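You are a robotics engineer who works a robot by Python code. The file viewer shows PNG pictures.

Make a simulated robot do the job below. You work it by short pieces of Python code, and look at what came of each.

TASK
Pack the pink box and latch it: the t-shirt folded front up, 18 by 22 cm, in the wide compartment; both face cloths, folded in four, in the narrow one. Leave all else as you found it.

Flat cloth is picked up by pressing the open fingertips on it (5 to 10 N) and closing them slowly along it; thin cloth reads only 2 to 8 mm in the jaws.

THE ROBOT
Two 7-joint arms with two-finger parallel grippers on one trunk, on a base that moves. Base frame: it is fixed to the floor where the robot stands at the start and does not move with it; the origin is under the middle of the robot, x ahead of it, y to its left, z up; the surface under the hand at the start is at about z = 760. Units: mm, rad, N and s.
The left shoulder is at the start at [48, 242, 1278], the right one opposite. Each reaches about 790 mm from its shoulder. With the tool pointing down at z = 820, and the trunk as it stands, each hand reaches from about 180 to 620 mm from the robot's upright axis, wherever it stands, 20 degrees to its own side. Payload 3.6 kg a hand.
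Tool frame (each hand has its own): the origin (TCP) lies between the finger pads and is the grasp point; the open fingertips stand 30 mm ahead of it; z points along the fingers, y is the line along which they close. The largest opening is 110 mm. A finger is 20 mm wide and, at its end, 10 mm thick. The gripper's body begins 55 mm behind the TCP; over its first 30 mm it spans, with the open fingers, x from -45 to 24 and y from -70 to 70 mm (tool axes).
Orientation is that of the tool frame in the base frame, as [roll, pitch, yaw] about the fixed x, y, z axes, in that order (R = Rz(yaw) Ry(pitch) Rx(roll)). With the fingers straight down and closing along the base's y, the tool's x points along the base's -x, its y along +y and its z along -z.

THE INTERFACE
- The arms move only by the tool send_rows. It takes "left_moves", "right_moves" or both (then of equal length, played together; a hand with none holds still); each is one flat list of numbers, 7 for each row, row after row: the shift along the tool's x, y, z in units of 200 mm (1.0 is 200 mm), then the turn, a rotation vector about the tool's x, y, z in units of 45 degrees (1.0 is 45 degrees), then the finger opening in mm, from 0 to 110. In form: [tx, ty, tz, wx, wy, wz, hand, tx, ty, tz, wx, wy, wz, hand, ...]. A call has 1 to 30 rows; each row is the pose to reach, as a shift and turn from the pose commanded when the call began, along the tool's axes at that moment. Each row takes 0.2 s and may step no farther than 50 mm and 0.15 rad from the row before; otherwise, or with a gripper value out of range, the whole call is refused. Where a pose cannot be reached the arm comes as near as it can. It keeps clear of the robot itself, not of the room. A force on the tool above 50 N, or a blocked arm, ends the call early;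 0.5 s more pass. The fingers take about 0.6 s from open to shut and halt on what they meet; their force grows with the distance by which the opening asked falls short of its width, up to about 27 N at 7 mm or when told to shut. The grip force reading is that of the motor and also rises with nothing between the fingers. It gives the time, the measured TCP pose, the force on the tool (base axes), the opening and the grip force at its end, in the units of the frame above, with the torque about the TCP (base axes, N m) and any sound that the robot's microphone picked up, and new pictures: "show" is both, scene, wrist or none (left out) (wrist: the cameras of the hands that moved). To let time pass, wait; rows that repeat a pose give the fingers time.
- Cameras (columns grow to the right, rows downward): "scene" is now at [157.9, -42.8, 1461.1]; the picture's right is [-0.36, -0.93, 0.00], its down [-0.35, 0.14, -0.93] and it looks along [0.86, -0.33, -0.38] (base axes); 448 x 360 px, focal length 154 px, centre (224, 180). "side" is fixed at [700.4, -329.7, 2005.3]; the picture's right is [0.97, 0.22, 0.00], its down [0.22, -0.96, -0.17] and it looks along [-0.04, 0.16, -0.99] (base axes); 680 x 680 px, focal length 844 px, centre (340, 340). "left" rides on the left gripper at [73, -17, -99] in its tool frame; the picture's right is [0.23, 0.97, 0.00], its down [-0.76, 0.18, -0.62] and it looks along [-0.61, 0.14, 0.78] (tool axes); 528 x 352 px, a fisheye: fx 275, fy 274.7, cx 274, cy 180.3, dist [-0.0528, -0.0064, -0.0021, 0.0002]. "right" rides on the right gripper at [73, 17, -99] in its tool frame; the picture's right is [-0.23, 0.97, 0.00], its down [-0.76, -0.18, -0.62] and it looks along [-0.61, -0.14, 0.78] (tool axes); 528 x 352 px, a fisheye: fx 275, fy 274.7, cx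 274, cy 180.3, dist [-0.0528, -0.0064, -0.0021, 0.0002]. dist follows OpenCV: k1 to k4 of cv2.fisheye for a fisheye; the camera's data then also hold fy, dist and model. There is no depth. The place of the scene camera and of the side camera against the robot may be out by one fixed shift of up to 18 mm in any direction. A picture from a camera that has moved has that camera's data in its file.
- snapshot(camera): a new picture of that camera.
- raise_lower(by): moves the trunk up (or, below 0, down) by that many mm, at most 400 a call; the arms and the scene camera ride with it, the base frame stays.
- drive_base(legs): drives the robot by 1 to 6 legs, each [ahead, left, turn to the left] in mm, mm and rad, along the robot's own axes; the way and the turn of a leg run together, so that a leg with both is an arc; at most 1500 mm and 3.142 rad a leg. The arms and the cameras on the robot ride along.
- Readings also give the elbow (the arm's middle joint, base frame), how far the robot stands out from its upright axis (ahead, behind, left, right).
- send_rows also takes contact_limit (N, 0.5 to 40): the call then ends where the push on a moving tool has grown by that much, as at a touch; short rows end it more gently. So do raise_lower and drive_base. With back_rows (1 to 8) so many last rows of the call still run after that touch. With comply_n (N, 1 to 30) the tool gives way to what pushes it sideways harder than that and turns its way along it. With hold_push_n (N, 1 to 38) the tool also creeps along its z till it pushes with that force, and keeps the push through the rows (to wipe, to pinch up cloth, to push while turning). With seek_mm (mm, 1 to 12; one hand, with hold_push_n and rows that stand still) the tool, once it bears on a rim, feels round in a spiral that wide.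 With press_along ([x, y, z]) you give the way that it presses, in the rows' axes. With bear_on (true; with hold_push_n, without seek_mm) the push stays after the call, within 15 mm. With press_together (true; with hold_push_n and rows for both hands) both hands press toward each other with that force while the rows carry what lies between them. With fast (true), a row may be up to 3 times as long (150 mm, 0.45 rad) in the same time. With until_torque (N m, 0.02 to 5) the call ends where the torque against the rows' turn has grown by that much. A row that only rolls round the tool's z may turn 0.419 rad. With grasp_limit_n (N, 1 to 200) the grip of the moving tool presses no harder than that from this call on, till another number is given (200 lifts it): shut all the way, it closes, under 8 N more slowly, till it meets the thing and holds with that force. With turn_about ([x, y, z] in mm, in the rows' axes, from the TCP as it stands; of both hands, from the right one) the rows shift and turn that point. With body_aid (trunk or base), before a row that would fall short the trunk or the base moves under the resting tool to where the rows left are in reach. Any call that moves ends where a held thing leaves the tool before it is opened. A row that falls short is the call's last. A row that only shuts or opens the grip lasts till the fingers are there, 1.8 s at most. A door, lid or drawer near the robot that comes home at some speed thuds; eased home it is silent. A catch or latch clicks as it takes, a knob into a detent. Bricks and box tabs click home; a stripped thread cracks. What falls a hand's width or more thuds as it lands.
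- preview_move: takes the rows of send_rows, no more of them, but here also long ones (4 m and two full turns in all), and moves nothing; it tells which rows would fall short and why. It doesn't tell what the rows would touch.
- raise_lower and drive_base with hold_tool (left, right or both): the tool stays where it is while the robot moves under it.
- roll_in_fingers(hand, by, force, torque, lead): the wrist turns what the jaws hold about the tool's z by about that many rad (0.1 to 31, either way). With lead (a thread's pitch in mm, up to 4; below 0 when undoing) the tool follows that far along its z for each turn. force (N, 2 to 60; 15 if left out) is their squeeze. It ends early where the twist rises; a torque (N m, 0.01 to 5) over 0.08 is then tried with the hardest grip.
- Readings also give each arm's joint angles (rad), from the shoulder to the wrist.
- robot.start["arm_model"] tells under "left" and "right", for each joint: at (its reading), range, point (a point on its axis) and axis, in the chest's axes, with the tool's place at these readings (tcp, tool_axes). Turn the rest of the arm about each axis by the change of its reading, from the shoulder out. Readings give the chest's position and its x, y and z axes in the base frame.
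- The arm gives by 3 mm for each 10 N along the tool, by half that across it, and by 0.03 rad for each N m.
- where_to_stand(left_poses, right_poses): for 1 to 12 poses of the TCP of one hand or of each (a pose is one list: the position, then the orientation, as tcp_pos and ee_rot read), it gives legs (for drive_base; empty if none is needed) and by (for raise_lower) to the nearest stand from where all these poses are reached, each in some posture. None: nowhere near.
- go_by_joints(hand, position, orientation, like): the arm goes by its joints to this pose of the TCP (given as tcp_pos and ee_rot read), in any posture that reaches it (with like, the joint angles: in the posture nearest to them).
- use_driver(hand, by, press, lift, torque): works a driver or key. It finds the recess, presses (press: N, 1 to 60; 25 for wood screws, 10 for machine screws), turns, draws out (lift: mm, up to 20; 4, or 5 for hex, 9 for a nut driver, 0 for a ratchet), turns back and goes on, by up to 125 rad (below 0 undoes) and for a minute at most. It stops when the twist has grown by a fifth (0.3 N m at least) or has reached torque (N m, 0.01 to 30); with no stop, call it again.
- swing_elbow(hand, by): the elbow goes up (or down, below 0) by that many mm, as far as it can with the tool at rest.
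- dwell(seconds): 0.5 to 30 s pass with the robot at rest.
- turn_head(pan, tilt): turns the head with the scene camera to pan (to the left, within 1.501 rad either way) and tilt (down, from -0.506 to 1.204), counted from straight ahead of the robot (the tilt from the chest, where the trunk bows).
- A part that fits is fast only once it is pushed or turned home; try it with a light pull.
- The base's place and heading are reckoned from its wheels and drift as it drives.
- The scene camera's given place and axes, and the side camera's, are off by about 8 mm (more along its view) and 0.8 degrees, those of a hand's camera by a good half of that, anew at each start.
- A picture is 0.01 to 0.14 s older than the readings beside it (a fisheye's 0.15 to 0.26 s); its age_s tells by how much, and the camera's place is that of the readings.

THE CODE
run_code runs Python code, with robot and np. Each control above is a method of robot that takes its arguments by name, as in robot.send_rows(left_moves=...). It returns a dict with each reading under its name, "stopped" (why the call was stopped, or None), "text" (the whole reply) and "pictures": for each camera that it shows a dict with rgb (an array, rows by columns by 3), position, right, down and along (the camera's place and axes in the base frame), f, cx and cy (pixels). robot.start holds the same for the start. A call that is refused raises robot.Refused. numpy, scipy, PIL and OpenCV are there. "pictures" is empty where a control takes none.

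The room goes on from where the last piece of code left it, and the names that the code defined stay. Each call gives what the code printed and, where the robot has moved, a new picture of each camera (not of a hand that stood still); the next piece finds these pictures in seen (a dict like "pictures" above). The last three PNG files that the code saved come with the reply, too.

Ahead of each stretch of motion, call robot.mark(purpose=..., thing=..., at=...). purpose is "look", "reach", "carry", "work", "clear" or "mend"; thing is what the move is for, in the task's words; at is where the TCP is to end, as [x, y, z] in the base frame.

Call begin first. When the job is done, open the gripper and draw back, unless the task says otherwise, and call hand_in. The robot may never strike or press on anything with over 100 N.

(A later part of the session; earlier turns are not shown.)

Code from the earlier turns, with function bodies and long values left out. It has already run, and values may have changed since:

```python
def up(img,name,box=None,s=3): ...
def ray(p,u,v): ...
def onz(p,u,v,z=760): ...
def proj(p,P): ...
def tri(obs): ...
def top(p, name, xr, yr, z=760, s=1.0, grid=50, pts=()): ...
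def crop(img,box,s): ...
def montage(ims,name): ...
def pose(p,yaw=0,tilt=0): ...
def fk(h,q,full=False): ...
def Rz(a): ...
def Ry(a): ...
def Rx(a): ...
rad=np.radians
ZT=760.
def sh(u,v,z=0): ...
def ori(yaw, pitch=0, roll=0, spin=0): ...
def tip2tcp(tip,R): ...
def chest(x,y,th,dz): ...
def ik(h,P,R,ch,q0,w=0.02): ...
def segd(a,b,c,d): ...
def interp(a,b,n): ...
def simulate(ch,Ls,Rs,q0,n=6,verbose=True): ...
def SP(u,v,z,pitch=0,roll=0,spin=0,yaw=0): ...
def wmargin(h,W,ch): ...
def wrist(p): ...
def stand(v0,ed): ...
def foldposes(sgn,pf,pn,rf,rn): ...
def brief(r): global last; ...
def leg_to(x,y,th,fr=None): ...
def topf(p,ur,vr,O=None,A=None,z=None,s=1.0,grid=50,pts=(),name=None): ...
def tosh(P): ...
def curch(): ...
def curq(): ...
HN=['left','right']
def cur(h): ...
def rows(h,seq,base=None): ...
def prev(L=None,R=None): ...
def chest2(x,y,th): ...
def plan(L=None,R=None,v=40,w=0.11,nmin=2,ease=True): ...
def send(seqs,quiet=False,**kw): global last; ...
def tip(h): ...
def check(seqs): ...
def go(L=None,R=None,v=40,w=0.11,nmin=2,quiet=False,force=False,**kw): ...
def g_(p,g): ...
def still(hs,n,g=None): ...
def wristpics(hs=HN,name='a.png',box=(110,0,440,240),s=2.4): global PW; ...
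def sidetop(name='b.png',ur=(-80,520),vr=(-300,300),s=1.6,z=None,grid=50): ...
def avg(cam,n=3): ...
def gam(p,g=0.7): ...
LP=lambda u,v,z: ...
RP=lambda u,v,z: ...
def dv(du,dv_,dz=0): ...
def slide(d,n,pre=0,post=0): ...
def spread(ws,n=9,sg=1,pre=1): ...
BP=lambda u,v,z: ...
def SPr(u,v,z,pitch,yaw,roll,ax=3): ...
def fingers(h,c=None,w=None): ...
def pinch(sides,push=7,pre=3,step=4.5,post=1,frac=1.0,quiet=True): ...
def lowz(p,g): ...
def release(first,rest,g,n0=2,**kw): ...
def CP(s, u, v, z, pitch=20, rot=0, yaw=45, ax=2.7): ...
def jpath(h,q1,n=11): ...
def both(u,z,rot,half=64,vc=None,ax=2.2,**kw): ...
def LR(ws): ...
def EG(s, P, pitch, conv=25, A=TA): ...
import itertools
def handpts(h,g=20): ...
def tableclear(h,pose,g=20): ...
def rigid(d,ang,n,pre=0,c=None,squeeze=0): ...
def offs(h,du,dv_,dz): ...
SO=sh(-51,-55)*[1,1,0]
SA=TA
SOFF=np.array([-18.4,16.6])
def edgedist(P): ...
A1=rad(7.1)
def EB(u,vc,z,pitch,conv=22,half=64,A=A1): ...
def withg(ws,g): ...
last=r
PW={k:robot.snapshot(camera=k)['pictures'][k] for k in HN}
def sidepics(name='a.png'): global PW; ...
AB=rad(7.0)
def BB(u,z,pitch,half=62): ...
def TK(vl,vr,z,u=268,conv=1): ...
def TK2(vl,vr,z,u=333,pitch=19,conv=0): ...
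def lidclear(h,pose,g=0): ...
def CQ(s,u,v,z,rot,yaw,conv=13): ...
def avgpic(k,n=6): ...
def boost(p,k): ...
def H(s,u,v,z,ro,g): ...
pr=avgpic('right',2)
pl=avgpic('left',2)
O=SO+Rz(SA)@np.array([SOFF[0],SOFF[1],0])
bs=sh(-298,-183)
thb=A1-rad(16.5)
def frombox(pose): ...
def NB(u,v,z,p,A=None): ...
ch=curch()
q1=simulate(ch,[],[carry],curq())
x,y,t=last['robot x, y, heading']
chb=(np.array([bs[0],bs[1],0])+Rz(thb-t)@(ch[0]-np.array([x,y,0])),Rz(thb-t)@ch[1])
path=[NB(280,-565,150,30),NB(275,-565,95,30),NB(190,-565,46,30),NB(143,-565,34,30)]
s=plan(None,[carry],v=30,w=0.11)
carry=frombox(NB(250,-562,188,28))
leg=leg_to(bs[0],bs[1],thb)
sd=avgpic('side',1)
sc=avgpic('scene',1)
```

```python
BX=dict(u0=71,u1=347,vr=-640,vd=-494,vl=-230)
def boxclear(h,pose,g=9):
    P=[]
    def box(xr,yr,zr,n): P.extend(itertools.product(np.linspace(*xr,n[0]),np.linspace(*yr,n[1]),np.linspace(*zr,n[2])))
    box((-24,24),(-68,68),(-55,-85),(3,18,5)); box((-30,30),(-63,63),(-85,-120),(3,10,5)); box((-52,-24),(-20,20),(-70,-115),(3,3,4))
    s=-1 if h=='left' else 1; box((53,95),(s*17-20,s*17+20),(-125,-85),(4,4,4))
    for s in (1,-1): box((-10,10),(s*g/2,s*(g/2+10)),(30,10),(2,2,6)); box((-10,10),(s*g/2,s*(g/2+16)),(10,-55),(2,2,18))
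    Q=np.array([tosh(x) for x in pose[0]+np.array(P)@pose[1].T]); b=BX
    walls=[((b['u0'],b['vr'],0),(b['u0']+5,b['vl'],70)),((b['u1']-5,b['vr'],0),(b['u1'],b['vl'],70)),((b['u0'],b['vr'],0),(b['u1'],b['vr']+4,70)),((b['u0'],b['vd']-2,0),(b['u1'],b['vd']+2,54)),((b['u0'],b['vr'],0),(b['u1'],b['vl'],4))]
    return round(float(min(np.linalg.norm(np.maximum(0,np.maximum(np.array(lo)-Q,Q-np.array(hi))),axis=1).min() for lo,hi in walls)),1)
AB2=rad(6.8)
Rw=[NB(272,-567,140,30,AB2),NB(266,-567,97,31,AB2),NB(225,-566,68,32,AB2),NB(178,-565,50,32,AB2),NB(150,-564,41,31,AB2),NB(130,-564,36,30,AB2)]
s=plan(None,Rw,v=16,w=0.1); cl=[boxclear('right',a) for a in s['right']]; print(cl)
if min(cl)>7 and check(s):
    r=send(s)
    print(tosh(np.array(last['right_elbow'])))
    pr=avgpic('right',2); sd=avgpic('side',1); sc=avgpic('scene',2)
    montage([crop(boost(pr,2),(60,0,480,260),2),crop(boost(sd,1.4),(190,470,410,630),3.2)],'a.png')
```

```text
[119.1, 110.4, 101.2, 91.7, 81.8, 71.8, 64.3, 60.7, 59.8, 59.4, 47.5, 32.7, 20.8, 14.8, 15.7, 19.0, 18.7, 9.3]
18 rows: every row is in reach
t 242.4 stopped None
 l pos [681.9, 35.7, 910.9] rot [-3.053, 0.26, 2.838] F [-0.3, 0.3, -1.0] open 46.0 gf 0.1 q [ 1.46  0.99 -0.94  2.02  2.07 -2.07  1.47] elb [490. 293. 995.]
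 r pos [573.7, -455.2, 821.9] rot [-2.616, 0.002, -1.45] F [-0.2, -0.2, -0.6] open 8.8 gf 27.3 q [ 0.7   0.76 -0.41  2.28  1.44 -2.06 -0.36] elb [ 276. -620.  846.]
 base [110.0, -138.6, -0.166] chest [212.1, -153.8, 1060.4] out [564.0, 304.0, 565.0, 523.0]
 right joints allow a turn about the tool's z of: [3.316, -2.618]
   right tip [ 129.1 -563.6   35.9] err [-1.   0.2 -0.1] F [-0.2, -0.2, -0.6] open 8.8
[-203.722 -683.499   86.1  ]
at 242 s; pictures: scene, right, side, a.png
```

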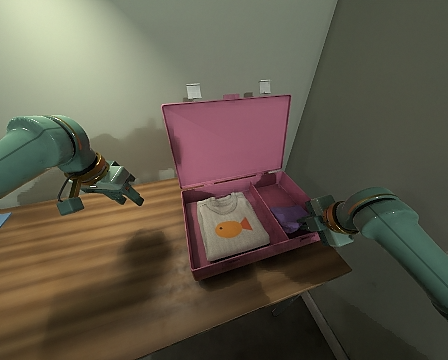

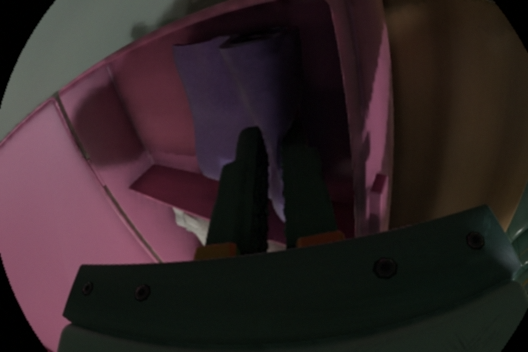

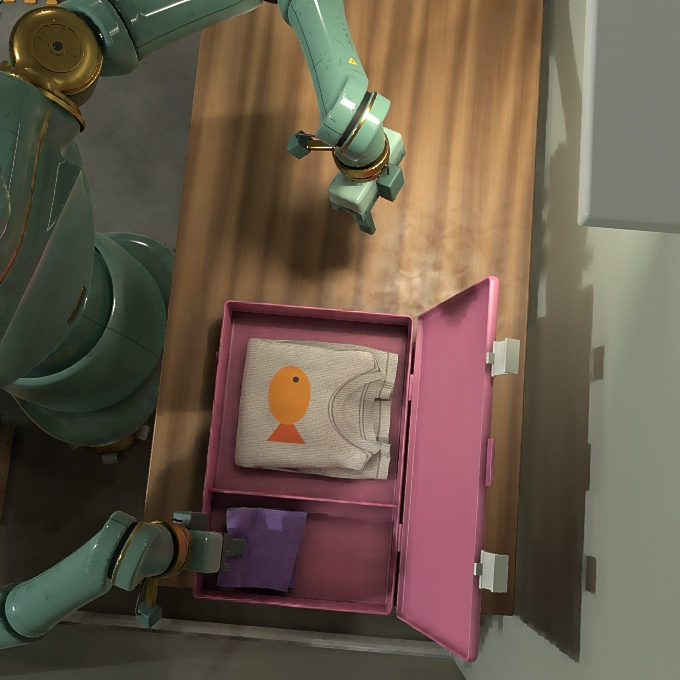

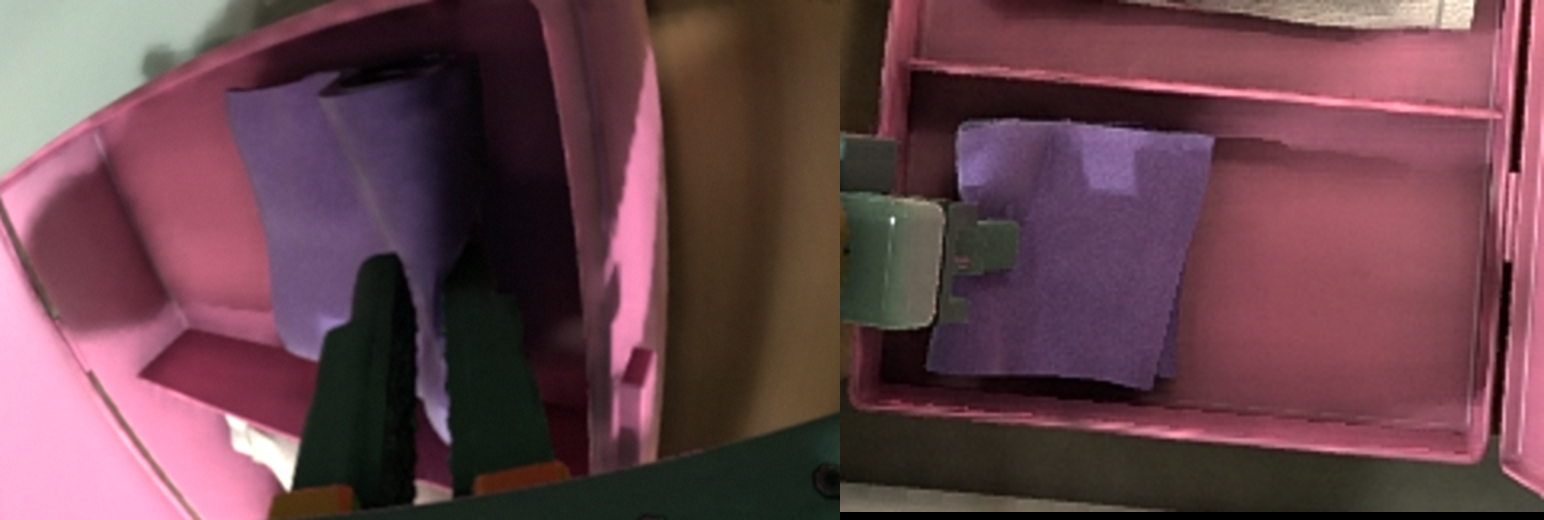

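```python
robot.mark(purpose='clear',thing='face cloth',at=NB(140,-560,135,22,AB2)[0].round().tolist())
W=[(133,36,30,16),(138,38,30,28),(143,40,30,40),(143,40,30,40),(139,48,30,40),(133,59,29,40),(128,72,28,40),(125,88,26,40),(126,105,24,40),(132,122,23,40),(140,135,22,40)]
s={'right':[g_(NB(u,-564,z,p,AB2),g) for u,z,p,g in W]}; cl=[boxclear('right',a,a[2]) for a in s['right']]; print(cl)
if min(cl)>6 and check(s):
    r=send(s,quiet=True)
    print(tosh(np.array(last['right_elbow'])))
    pr=avgpic('right',2); sd=avgpic('side',1); sc=avgpic('scene',2)
    montage([crop(boost(pr,2),(60,0,480,260),2),crop(boost(sd,1.4),(190,470,410,630),3.2)],'a.png')
```

```text
[8.2, 7.5, 6.9, 6.9, 7.4, 8.5, 10.7, 21.6, 31.9, 49.1, 64.7]
11 rows: every row is in reach
   right tip [ 141.2 -561.6  135.3] err [0.9 2.5 0.3] F [-0.7, 0.7, -0.6] open 39.7
[-129.927 -716.866  187.8  ]
at 245 s; pictures: scene, right, side, a.png
```

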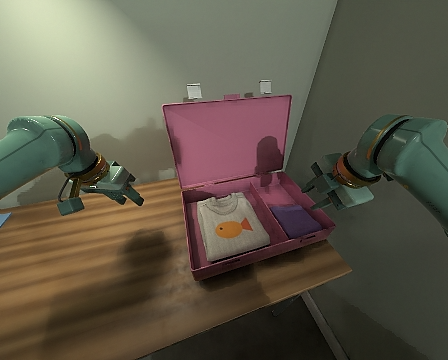

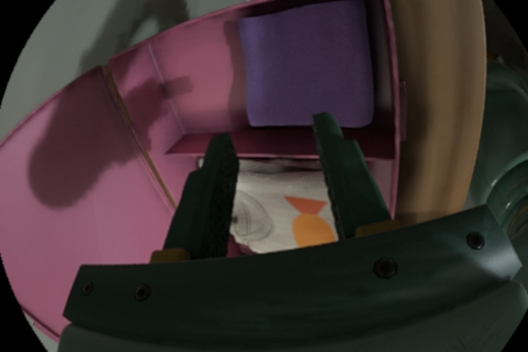

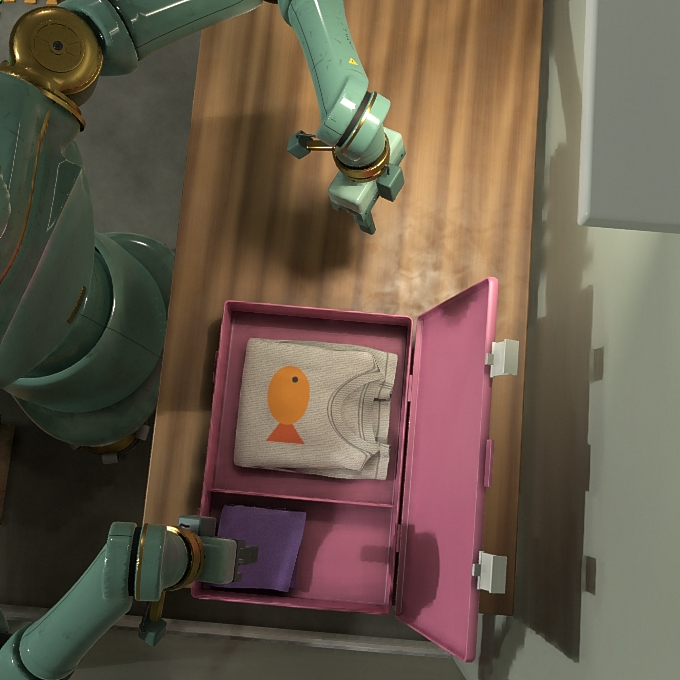

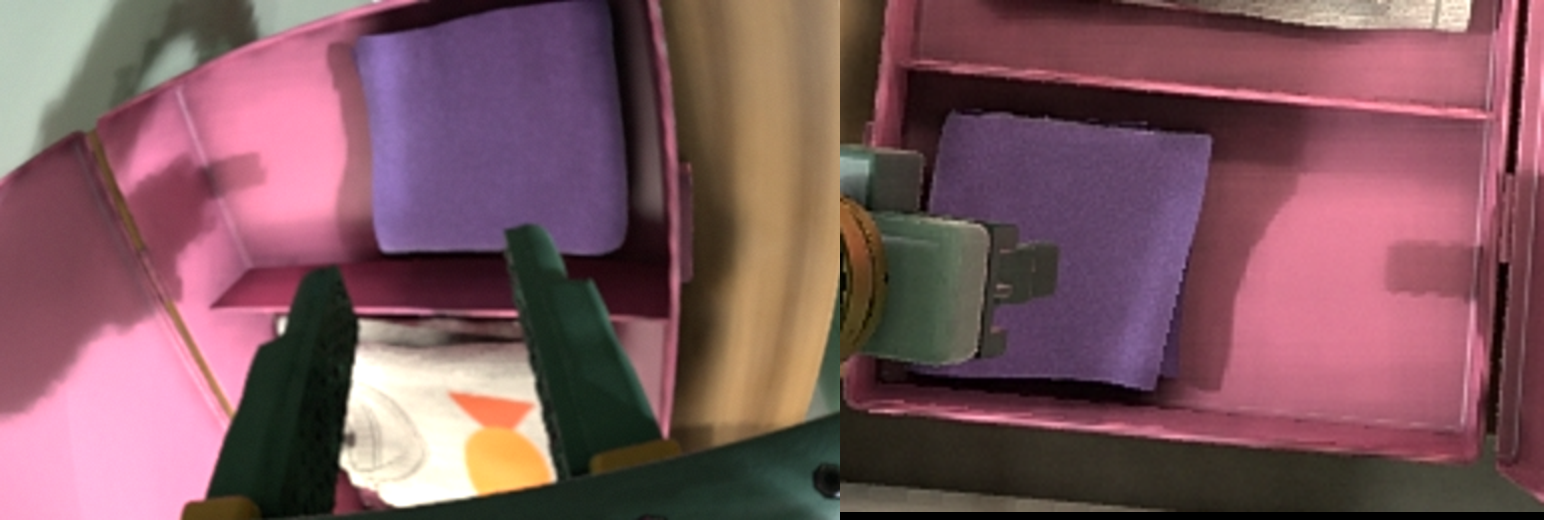

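```python
def chat(u,v,th):
    b=sh(u,v); x,y,t=last['robot x, y, heading']; ch=curch()
    return (np.array([b[0],b[1],0])+Rz(th-t)@(ch[0]-np.array([x,y,0])),Rz(th-t)@ch[1])
for st in [(-250,340,12),(-235,340,12),(-230,350,10)]:
    print(st); c=chat(st[0],st[1],AB+rad(st[2]))
    W=[EB(400,480,60,0,10,62,AB),EB(400,480,4,0,10,62,AB),EB(390,470,110,10,10,62,AB),EB(250,430,26,32,10,62,AB)]
    q=simulate(c,*LR(W),curq()); simulate(c,[SP(230,640,120,15,-5,0,-10)],[SP(280,430,7)],q)
O=SO+Rz(SA)@np.array([SOFF[0],SOFF[1],0])
topf(sd,(-600,200),(-500,900),O=O,s=0.8,z=0,grid=100,name='a.png')
```

```text
(-250, 340, 12)
0 gap 134 l err 0 q [ 1.57  0.04 -0.8   0.77  1.75 -2.21 -0.45] elb [412. 748. 984.] | r err 0 q [ 1.48  0.09 -0.85  1.07  1.76 -2.22  0.17] elb [560. 291. 957.]
1 gap 134 l err 0 q [ 1.49  0.03 -0.82  0.71  1.62 -2.04 -0.59] elb [408. 741. 961.] | r err 0 q [ 1.38  0.08 -0.85  1.03  1.61 -2.08  0.03] elb [550. 291. 929.]
2 gap 134 l err 0 q [ 1.52  0.16 -0.81  1.18  1.8  -2.24 -0.24] elb [395. 783. 972.] | r err 0 q [ 1.5   0.19 -0.88  1.38  1.8  -2.3   0.36] elb [570. 262. 962.]
3 gap 134 l err 0 q [ 0.97  0.44 -0.9   2.17  1.23 -2.01 -0.  ] elb [271. 828. 840.] | r err 0 q [ 1.12  0.44 -1.17  2.25  1.32 -2.35  0.81] elb [526. 170. 867.]
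0 gap 149 l err 0 q [ 1.35  0.81 -0.81  2.06  2.13 -2.26  1.5 ] elb [252. 926. 961.] | r err 0 q [ 1.37  0.14 -1.13  1.5   1.92 -2.36  2.24] elb [550. 274. 919.]
(-235, 340, 12)
0 gap 134 l err 0 q [ 1.52  0.09 -0.81  0.92  1.82 -2.27 -0.34] elb [418. 765. 970.] | r err 0 q [ 1.46  0.12 -0.88  1.17  1.81 -2.24  0.25] elb [576. 283. 950.]
1 gap 134 l err 0 q [ 1.43  0.08 -0.82  0.88  1.67 -2.12 -0.48] elb [411. 758. 944.] | r err 0 q [ 1.36  0.11 -0.87  1.13  1.65 -2.11  0.11] elb [564. 283. 921.]
2 gap 134 l err 0 q [ 1.5   0.2  -0.82  1.28  1.85 -2.28 -0.16] elb [403. 795. 965.] | r err 0 q [ 1.49  0.22 -0.91  1.45  1.84 -2.31  0.43] elb [586. 256. 961.]
3 gap 134 l err 0 q [ 0.94  0.46 -0.9   2.23  1.23 -2.05  0.04] elb [278. 831. 836.] | r err 0 q [ 1.15  0.44 -1.22  2.29  1.35 -2.39  0.9 ] elb [544. 174. 871.]
0 gap 149 l err 0 q [ 1.34  0.84 -0.8   2.12  2.14 -2.26  1.53] elb [257. 933. 962.] | r err 0 q [ 1.39  0.16 -1.18  1.56  1.94 -2.33  2.28] elb [568. 271. 924.]
(-230, 350, 10)
0 gap 134 l err 0 q [ 1.49  0.16 -0.82  1.04  1.88 -2.31 -0.24] elb [424. 783. 960.] | r err 0 q [ 1.46  0.1  -0.88  1.17  1.81 -2.25  0.24] elb [574. 284. 950.]
1 gap 134 l err 0 q [ 1.39  0.15 -0.81  1.    1.71 -2.16 -0.38] elb [416. 776. 932.] | r err 0 q [ 1.36  0.09 -0.88  1.13  1.65 -2.11  0.1 ] elb [561. 284. 921.]
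2 gap 134 l err 0 q [ 1.48  0.26 -0.82  1.36  1.89 -2.3  -0.09] elb [411. 810. 960.] | r err 0 q [ 1.49  0.19 -0.92  1.45  1.84 -2.31  0.42] elb [583. 257. 961.]
3 gap 134 l err 0 q [ 0.93  0.48 -0.91  2.27  1.24 -2.08  0.1 ] elb [290. 841. 836.] | r err 0 q [ 1.14  0.43 -1.23  2.3   1.35 -2.38  0.88] elb [539. 173. 869.]
0 gap 149 l err 0 q [ 1.32  0.89 -0.78  2.18  2.16 -2.25  1.58] elb [266. 944. 964.] | r err 0 q [ 1.39  0.14 -1.19  1.56  1.95 -2.33  2.27] elb [566. 271. 923.]
at 245 s; pictures: a.png
```

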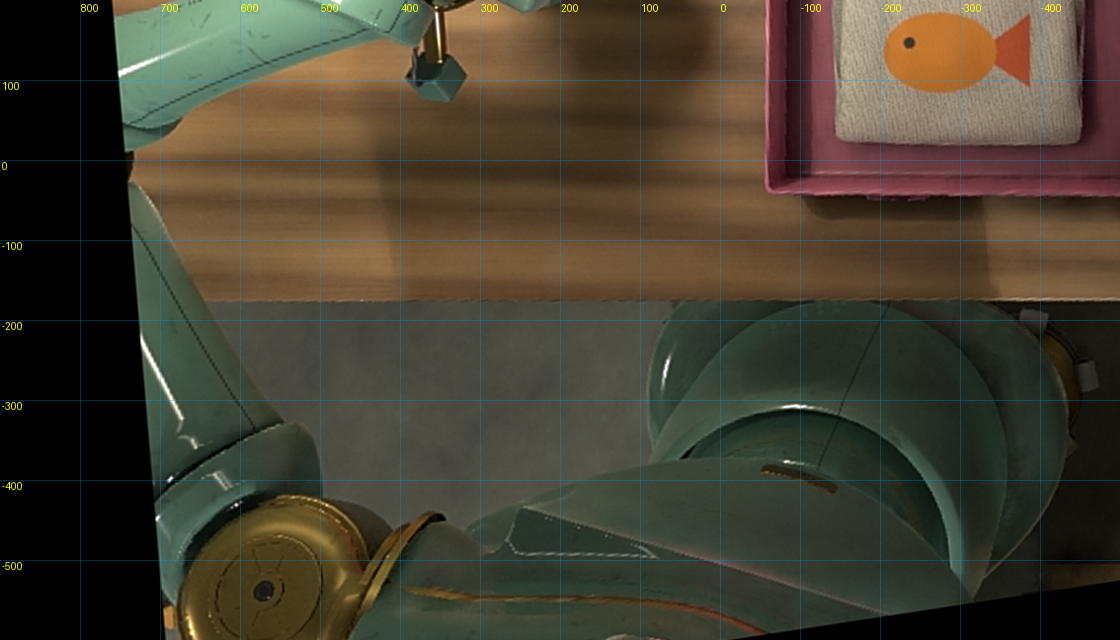

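```python
robot.mark(purpose='reach',thing='face cloth',at=EB(400,480,4,0,10,62,AB)[1][0].round().tolist())
b=sh(-256,336); thc=AB+rad(12)
brief(robot.drive_base(legs=[leg_to(b[0],b[1],thc)]))
print(tosh(tip('left')),tosh(tip('right')))
wristpics(name='a.png',box=(0,0,528,352),s=1.5)
sc=avgpic('scene',2)
topf(sc,(-40,600),(100,760),s=1.5,z=ZT+3,grid=50,name='b.png')
```

```text
t 248.5 stopped None
 l pos [499.5, 813.3, 910.0] rot [-3.054, 0.258, -2.944] F [-0.4, 0.4, 0.3] open 46.0 gf 0.1 q [ 1.46  0.99 -0.94  2.01  2.07 -2.07  1.47] elb [210. 949. 996.]
 r pos [654.1, 342.6, 923.7] rot [-2.758, 0.0, -0.956] F [-0.2, -1.0, 0.7] open 39.7 gf 0.0 q [ 1.27  0.82 -0.67  2.15  2.05 -2.38  0.03] elb [537.  63. 946.]
 base [81.5, 389.8, 0.335] chest [181.3, 422.7, 1058.9] out [565.0, 310.0, 566.0, 534.0]
[229.311 700.612 121.104] [317.44  219.981 135.88 ]
at 249 s; pictures: scene, right, left, side, a.png, b.png
```

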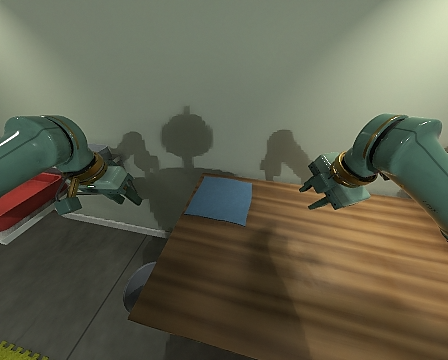

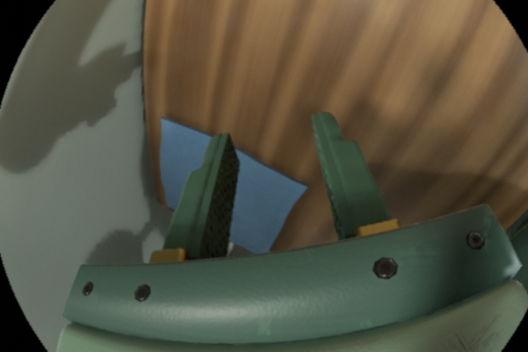

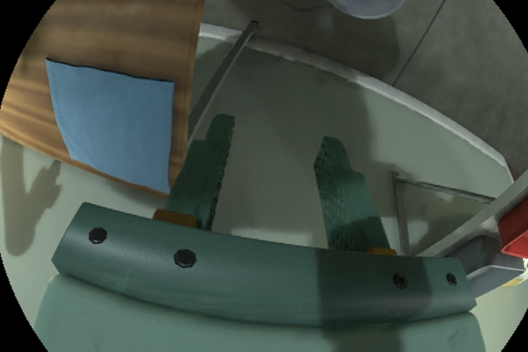

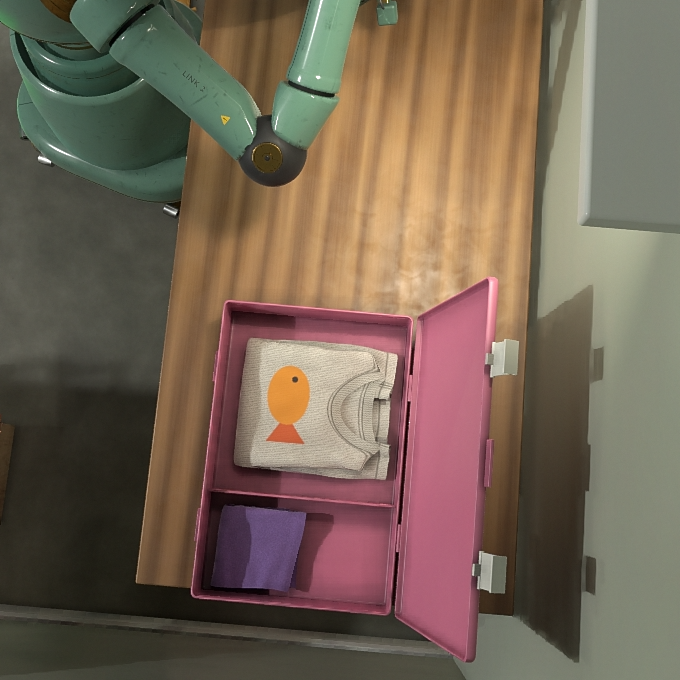

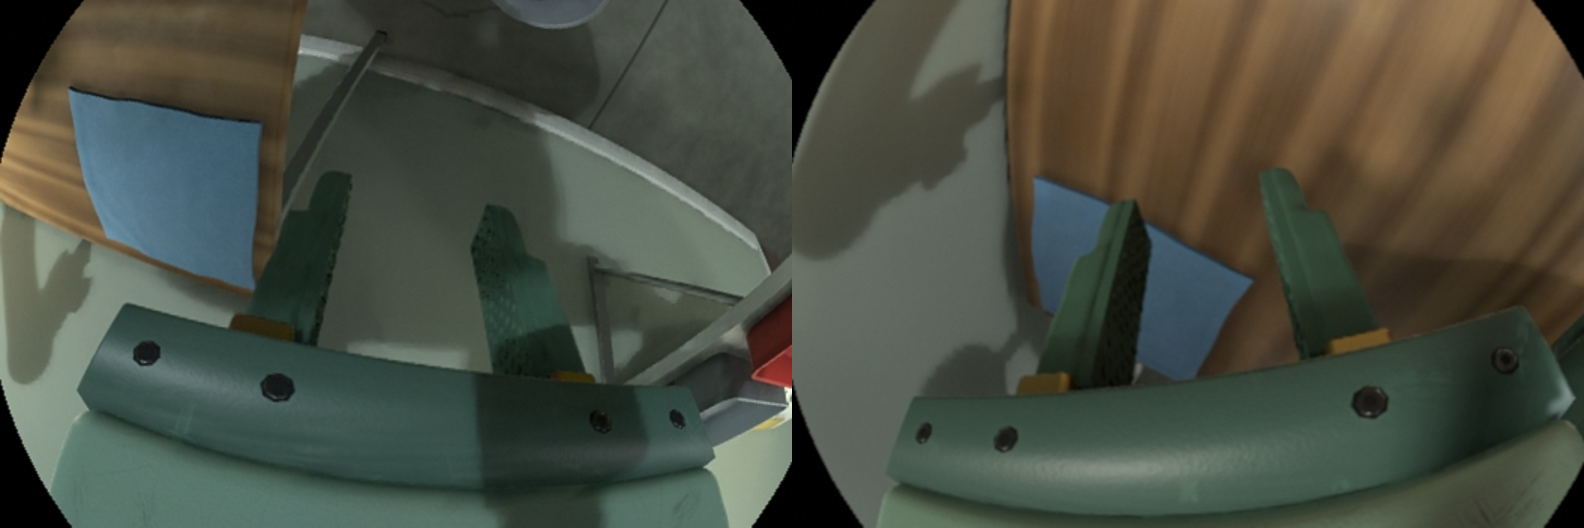

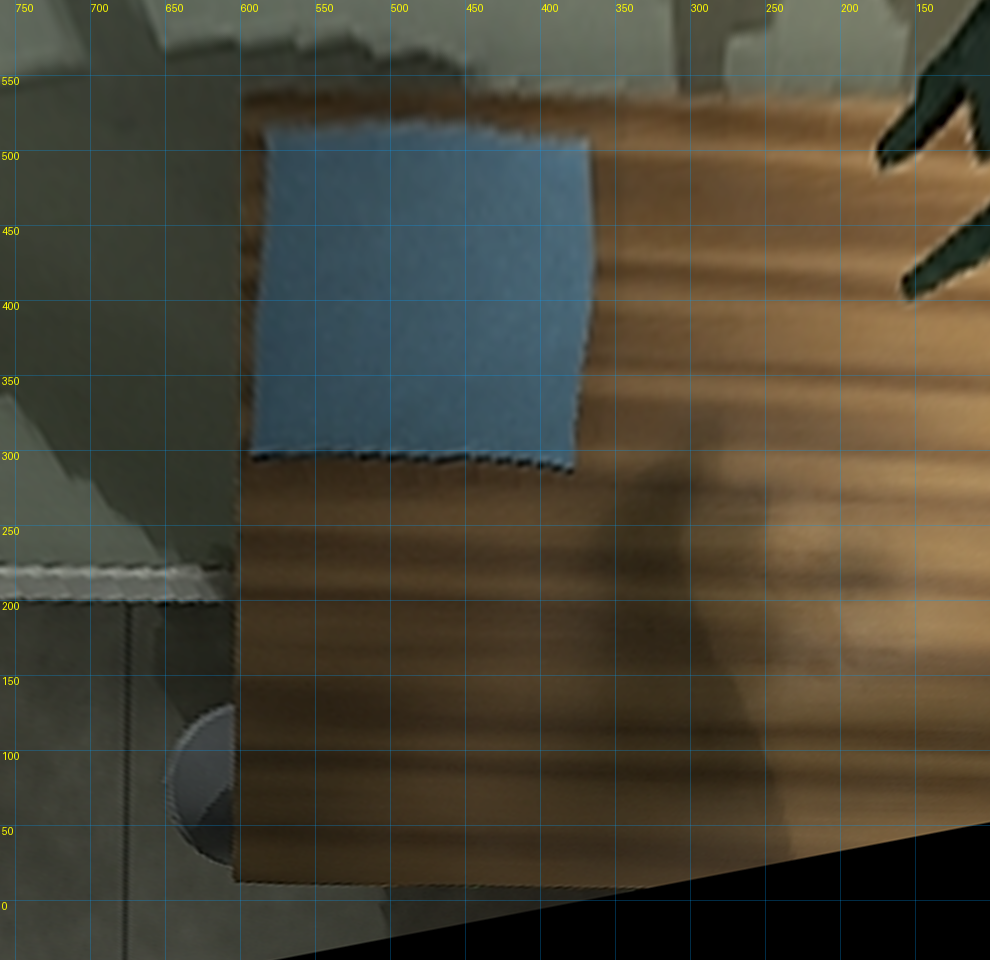

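```python
AC=SA-rad(2.2)
Lh,Rh=EB(403,480,48,0,8,62,AC)
r=go([g_(Lh,56)],[g_(Rh,56)],v=30,w=0.125)
wristpics(name='a.png',box=(0,0,528,300),s=1.5)
montage([topf(PW[h],(270,540),(340,620),z=ZT+3,s=2.8,grid=20,pts=fingers(h)) for h in HN],'b.png')
```

```text
15 rows: every row is in reach
t 252.0 stopped None
 l pos [704.5, 683.2, 836.5] rot [-3.135, 0.139, 1.673] F [0.2, -0.1, -0.5] open 54.7 gf 0.1 q [ 1.6  -0.01 -0.85  0.65  1.7  -2.14 -0.55] elb [415. 731. 995.]
 r pos [717.0, 553.3, 839.5] rot [-3.141, 0.14, -1.462] F [-0.1, -0.7, 0.5] open 54.7 gf 0.2 q [ 1.49  0.08 -0.88  1.04  1.75 -2.2   0.17] elb [561. 298. 958.]
 base [81.6, 389.4, 0.333] chest [179.4, 422.4, 1058.8] out [748.0, 310.0, 307.0, 323.0]
 left joints allow a turn about the tool's z of: [2.443, -3.491]
 right joints allow a turn about the tool's z of: [2.967, -3.142]
   left tip [405.5 540.7  46.8] err [ 0.5 -1.3 -1.2] F [0.2, -0.1, -0.5] open 54.7
   right tip [399.9 418.6  49.8] err [-0.8  0.5  1.8] F [-0.1, -0.7, 0.5] open 54.7
at 252 s; pictures: scene, right, left, side, a.png, b.png
```

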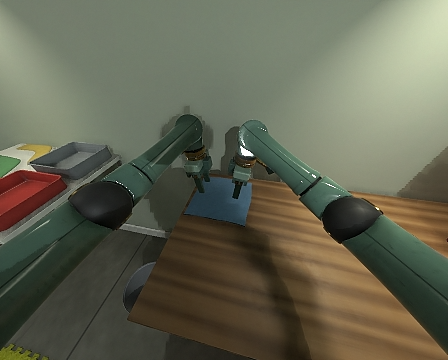

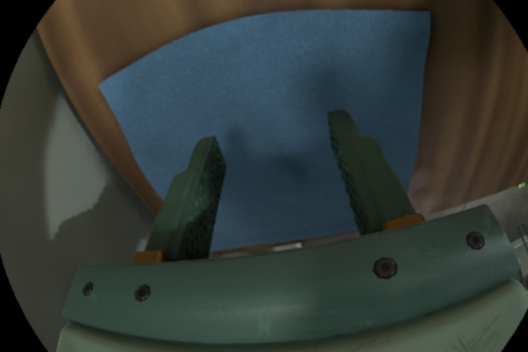

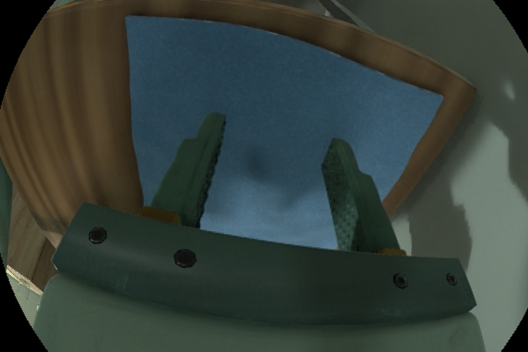

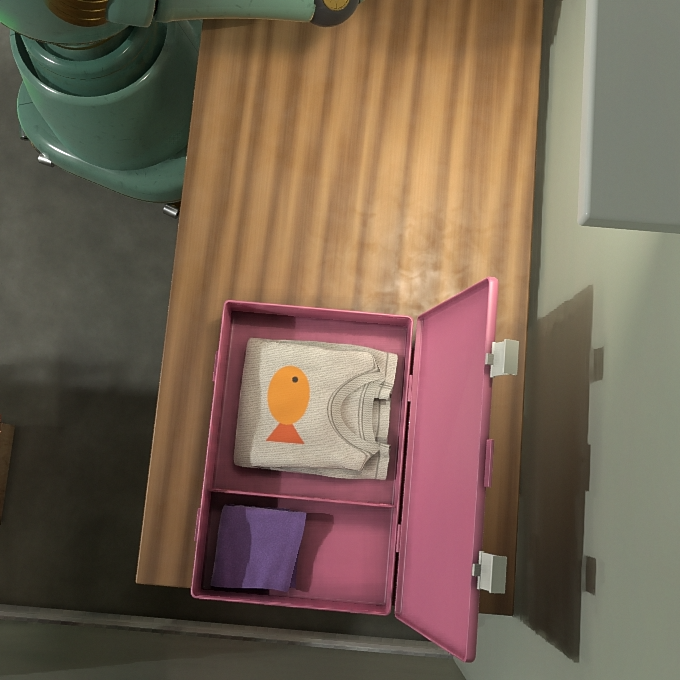

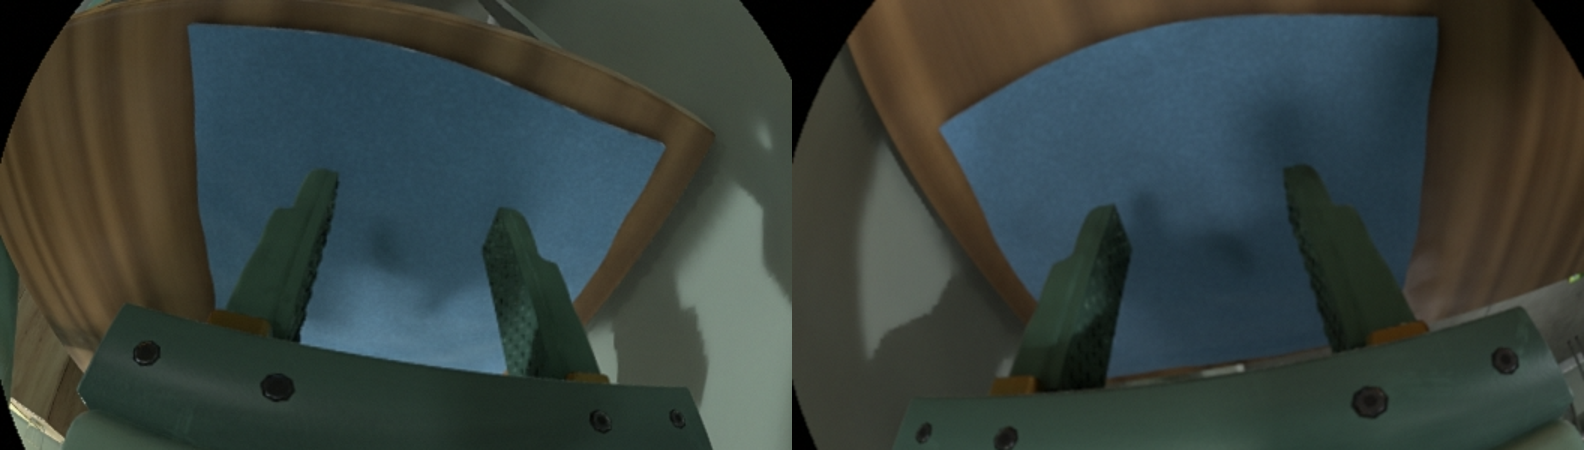

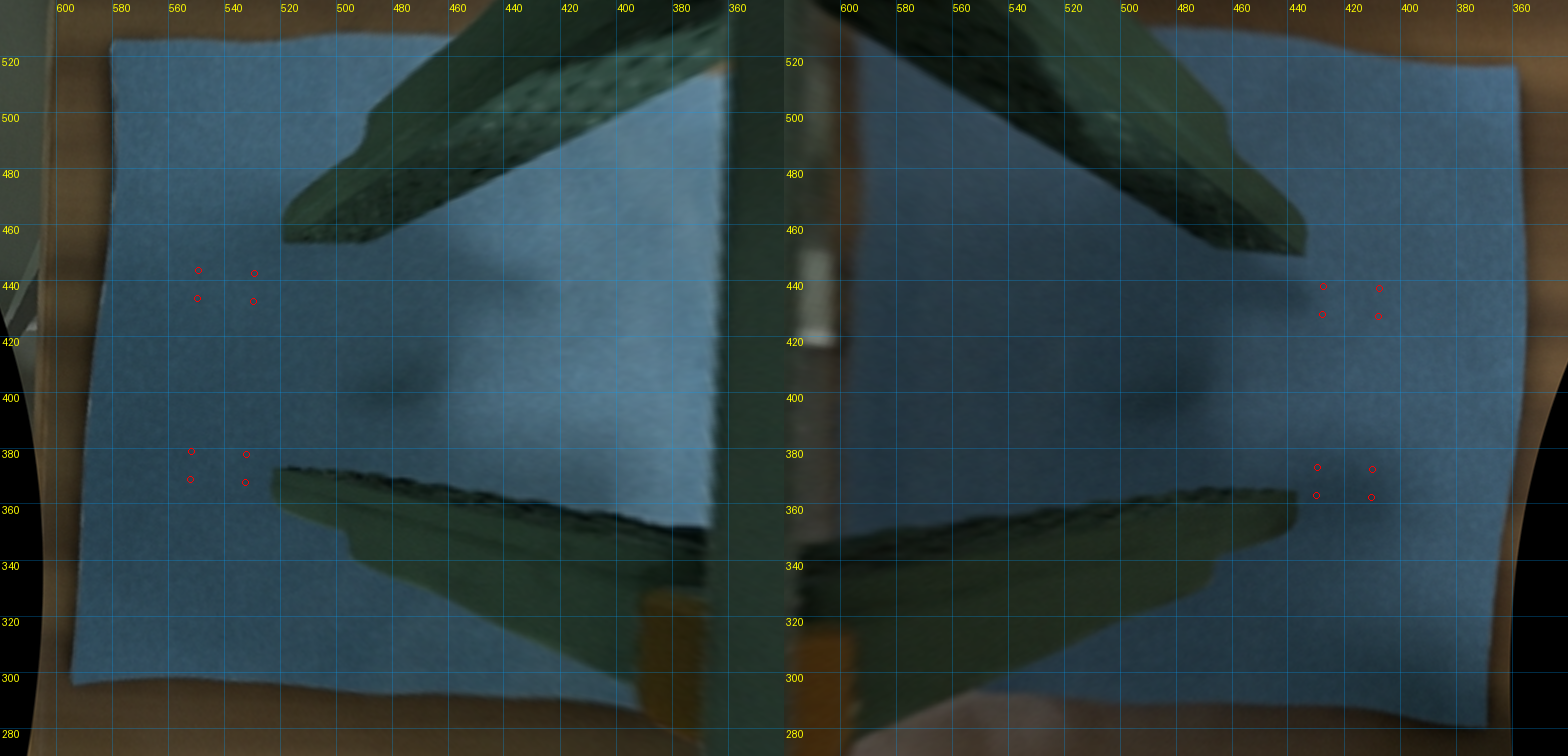

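```python
Lh,Rh=EB(406.5,477,8,0,8,62,AC)
r=go([g_(Lh,56)],[g_(Rh,56)],v=14,quiet=True)
robot.mark(purpose='work',thing='face cloth',at=EB(300,440,26,32,8,62,AC)[1][0].round().tolist())
r=pinch({'left':1,'right':1},push=7,pre=3,post=2,frac=0,step=5)
print(r['left_gripper_force'],r['right_gripper_force'])
wristpics(name='a.png',box=(0,0,528,300),s=1.5)
if min(r['left_opening'],r['right_opening'])>3.5:
    r=go(*LR([EB(406,477,60,0,8,62,AC),EB(404,474,108,6,8,62,AC)]),v=16,quiet=True)
    wristpics(name='b.png',box=(0,0,528,300),s=1.5)
    sc=avgpic('scene',2); crop(boost(sc,1.5),(160,140,280,240),7).save('c.png')
```

```text
4 rows: every row is in reach
   left tip [408.1 541.1   8.6] err [-1.2  1.9  0.6] F [-0.1, -0.2, 0.1] open 54.7
   right tip [404.1 413.2   5. ] err [ 0.2 -1.9 -3. ] F [-0.1, -0.5, 0.5] open 54.7
   left tip [408.  537.6   4.4] err [ 0.4 -3.3 -4.2] F [-0.6, -0.6, 7.8] open 7.6
   right tip [403.1 414.1   4.4] err [-1.1  0.6 -0.6] F [-0.6, 0.5, 6.6] open 6.2
14.8 14.1
8 rows: every row is in reach
   left tip [407.5 537.2 105.1] err [ 0.9  1.2 -2.8] F [0.1, 0.2, -0.2] open 7.4
   right tip [402.3 413.9 104.2] err [ 0.5  2.3 -3.7] F [-0.1, 0.0, -0.2] open 5.0
at 265 s; pictures: scene, right, left, side, a.png, b.png, c.png
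```

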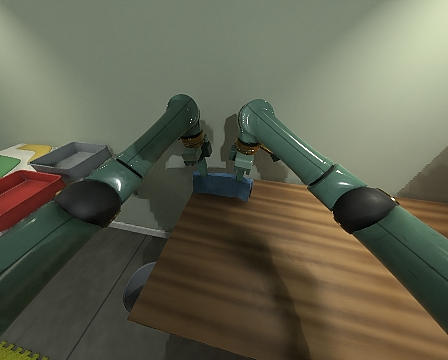

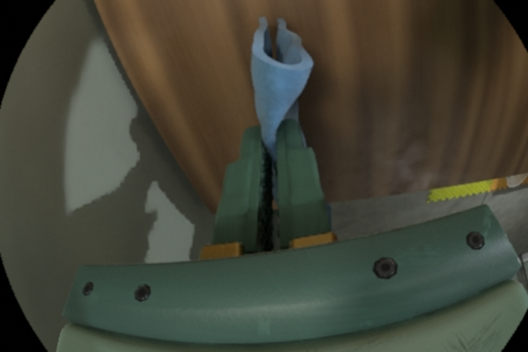

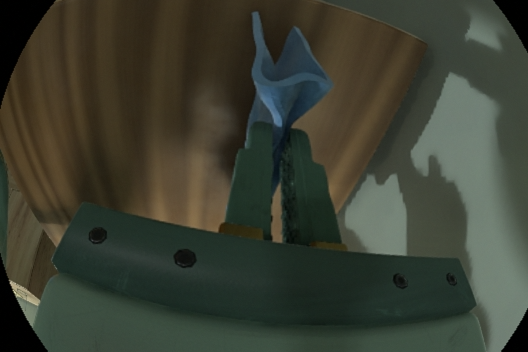

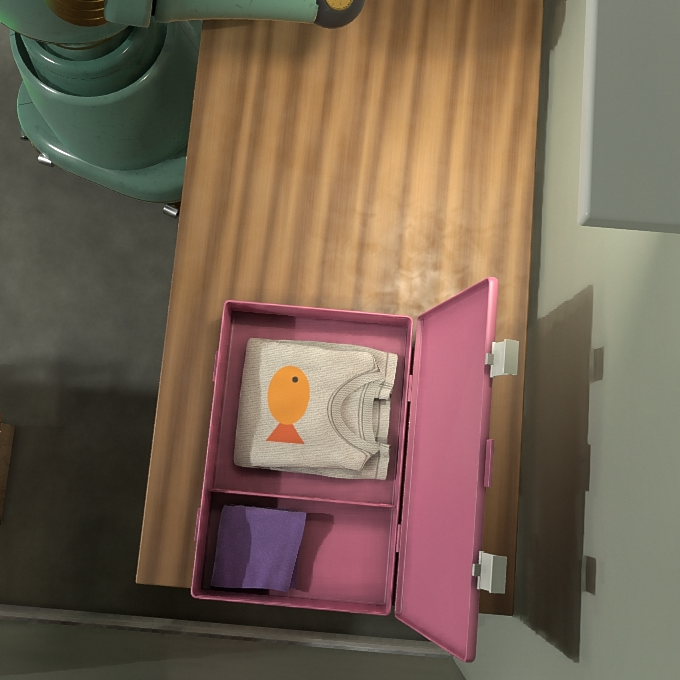

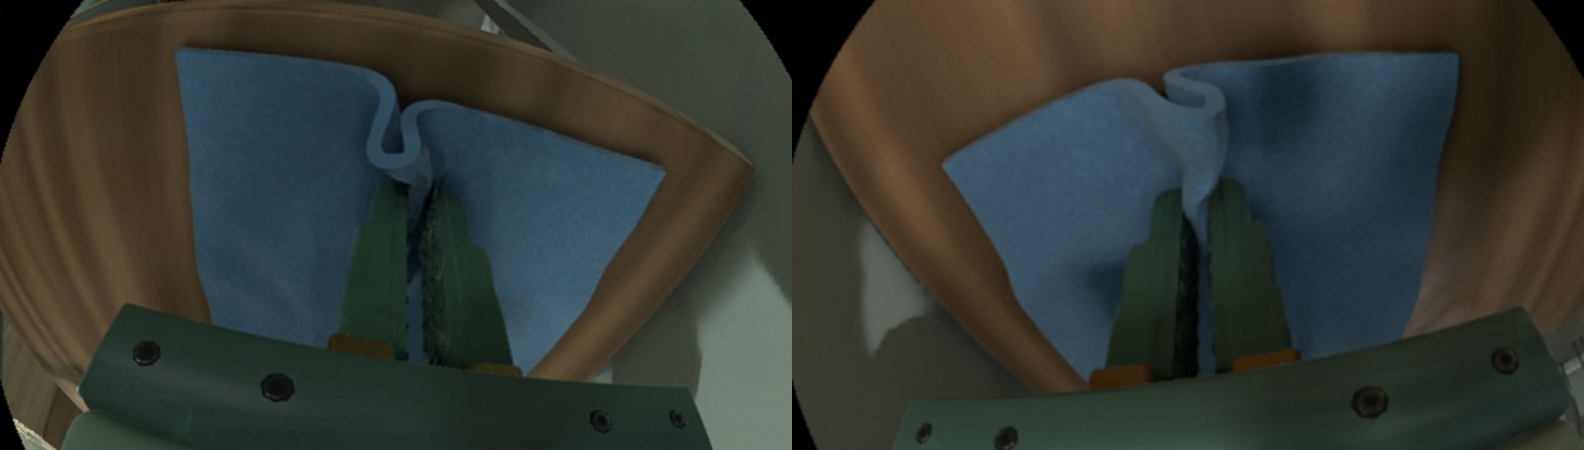

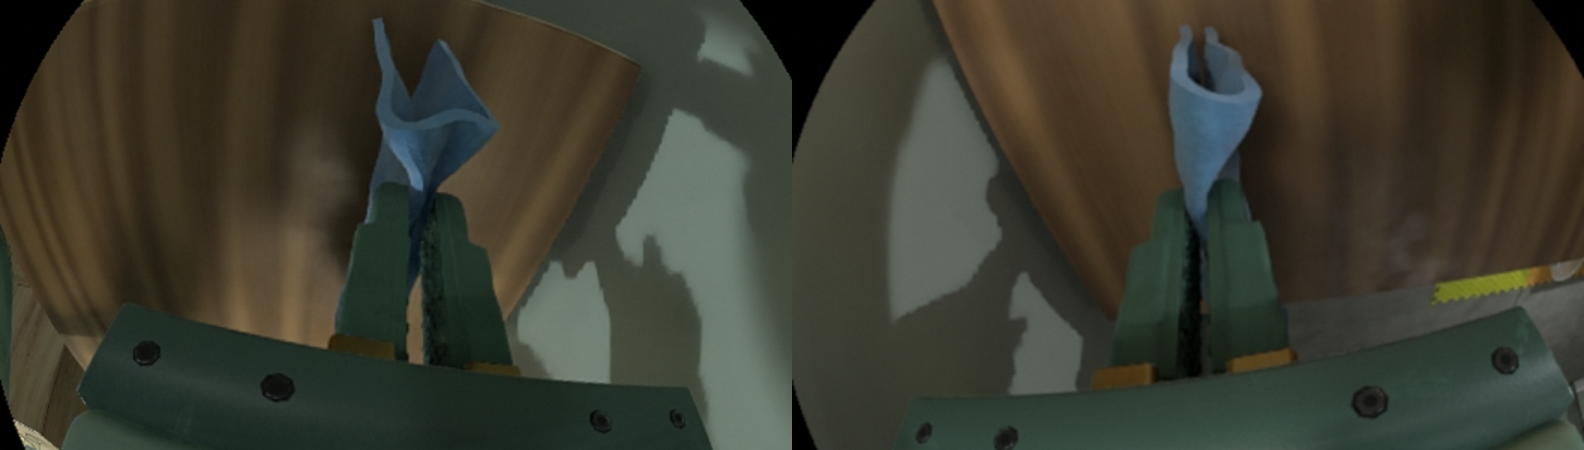

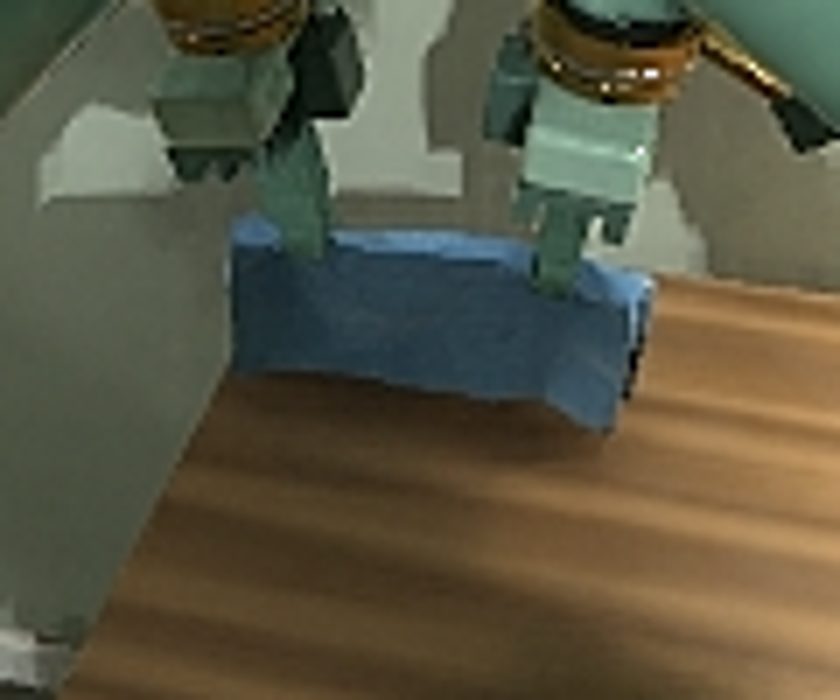

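```python
W=[EB(420,442,106,18,8,62,AC),EB(408,433,78,26,8,62,AC),EB(368,433,48,32,8,62,AC),EB(330,434,31,36,8,62,AC),EB(314,435,26,38,8,62,AC)]
simulate(curch(),*LR(W),curq())
print([tableclear('left',w[0]) for w in W],[round(lowz(w[0],8),1) for w in W])
r=go(*LR(W),v=16,w=0.1)
wristpics(name='a.png',box=(0,0,528,300),s=1.5)
sc=avgpic('scene',2); topf(sc,(200,560),(250,650),s=2.2,z=ZT+6,grid=50,name='b.png')
```

```text
0 gap 132 l err 0 q [ 1.52  0.08 -0.82  1.13  1.55 -2.05 -0.38] elb [402. 759. 968.] | r err 0 q [ 1.47  0.26 -0.89  1.44  1.63 -2.22  0.28] elb [572. 241. 955.]
1 gap 132 l err 0 q [ 1.37  0.16 -0.85  1.38  1.37 -1.91 -0.36] elb [378. 776. 925.] | r err 0 q [ 1.35  0.33 -0.93  1.65  1.42 -2.13  0.29] elb [561. 215. 922.]
2 gap 132 l err 0 q [ 1.2   0.27 -0.88  1.68  1.22 -1.84 -0.29] elb [339. 799. 882.] | r err 0 q [ 1.23  0.38 -1.    1.87  1.26 -2.13  0.41] elb [545. 194. 891.]
3 gap 132 l err 0 q [ 1.08  0.36 -0.91  1.89  1.11 -1.81 -0.23] elb [304. 815. 857.] | r err 0 q [ 1.15  0.4  -1.07  2.02  1.15 -2.18  0.53] elb [531. 184. 871.]
4 gap 132 l err 0 q [ 1.03  0.39 -0.92  1.97  1.05 -1.79 -0.21] elb [289. 820. 848.] | r err 0 q [ 1.12  0.4  -1.11  2.08  1.1  -2.21  0.59] elb [525. 183. 863.]
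[np.float64(162.5), np.float64(121.7), np.float64(81.6), np.float64(57.6), np.float64(49.1)] [np.float64(100.4), np.float64(70.6), np.float64(39.4), np.float64(21.6), np.float64(16.3)]
13 rows: every row is in reach
t 268.3 stopped None
 l pos [604.2, 624.3, 808.1] rot [2.475, 0.114, 1.588] F [-0.1, -0.1, -0.3] open 6.8 gf 12.9 q [ 1.04  0.4  -0.93  1.97  1.05 -1.78 -0.21] elb [289. 820. 848.]
 r pos [618.1, 494.1, 808.7] rot [-2.471, 0.113, -1.377] F [-0.2, -0.2, -0.1] open 4.7 gf 27.0 q [ 1.1   0.4  -1.09  2.08  1.09 -2.21  0.57] elb [525. 185. 859.]
 base [81.6, 389.4, 0.333] chest [180.4, 422.5, 1059.3] out [601.0, 310.0, 412.0, 408.0]
 left joints allow a turn about the tool's z of: [3.84, -2.793]
 right joints allow a turn about the tool's z of: [2.967, -4.189]
   left tip [316.3 495.8  24.7] err [ 0.1 -1.  -1.3] F [-0.1, -0.1, -0.3] open 6.8
   right tip [311.9 373.6  25.3] err [ 0.2  0.4 -0.7] F [-0.2, -0.2, -0.1] open 4.7
at 268 s; pictures: scene, right, left, side, a.png, b.png
```

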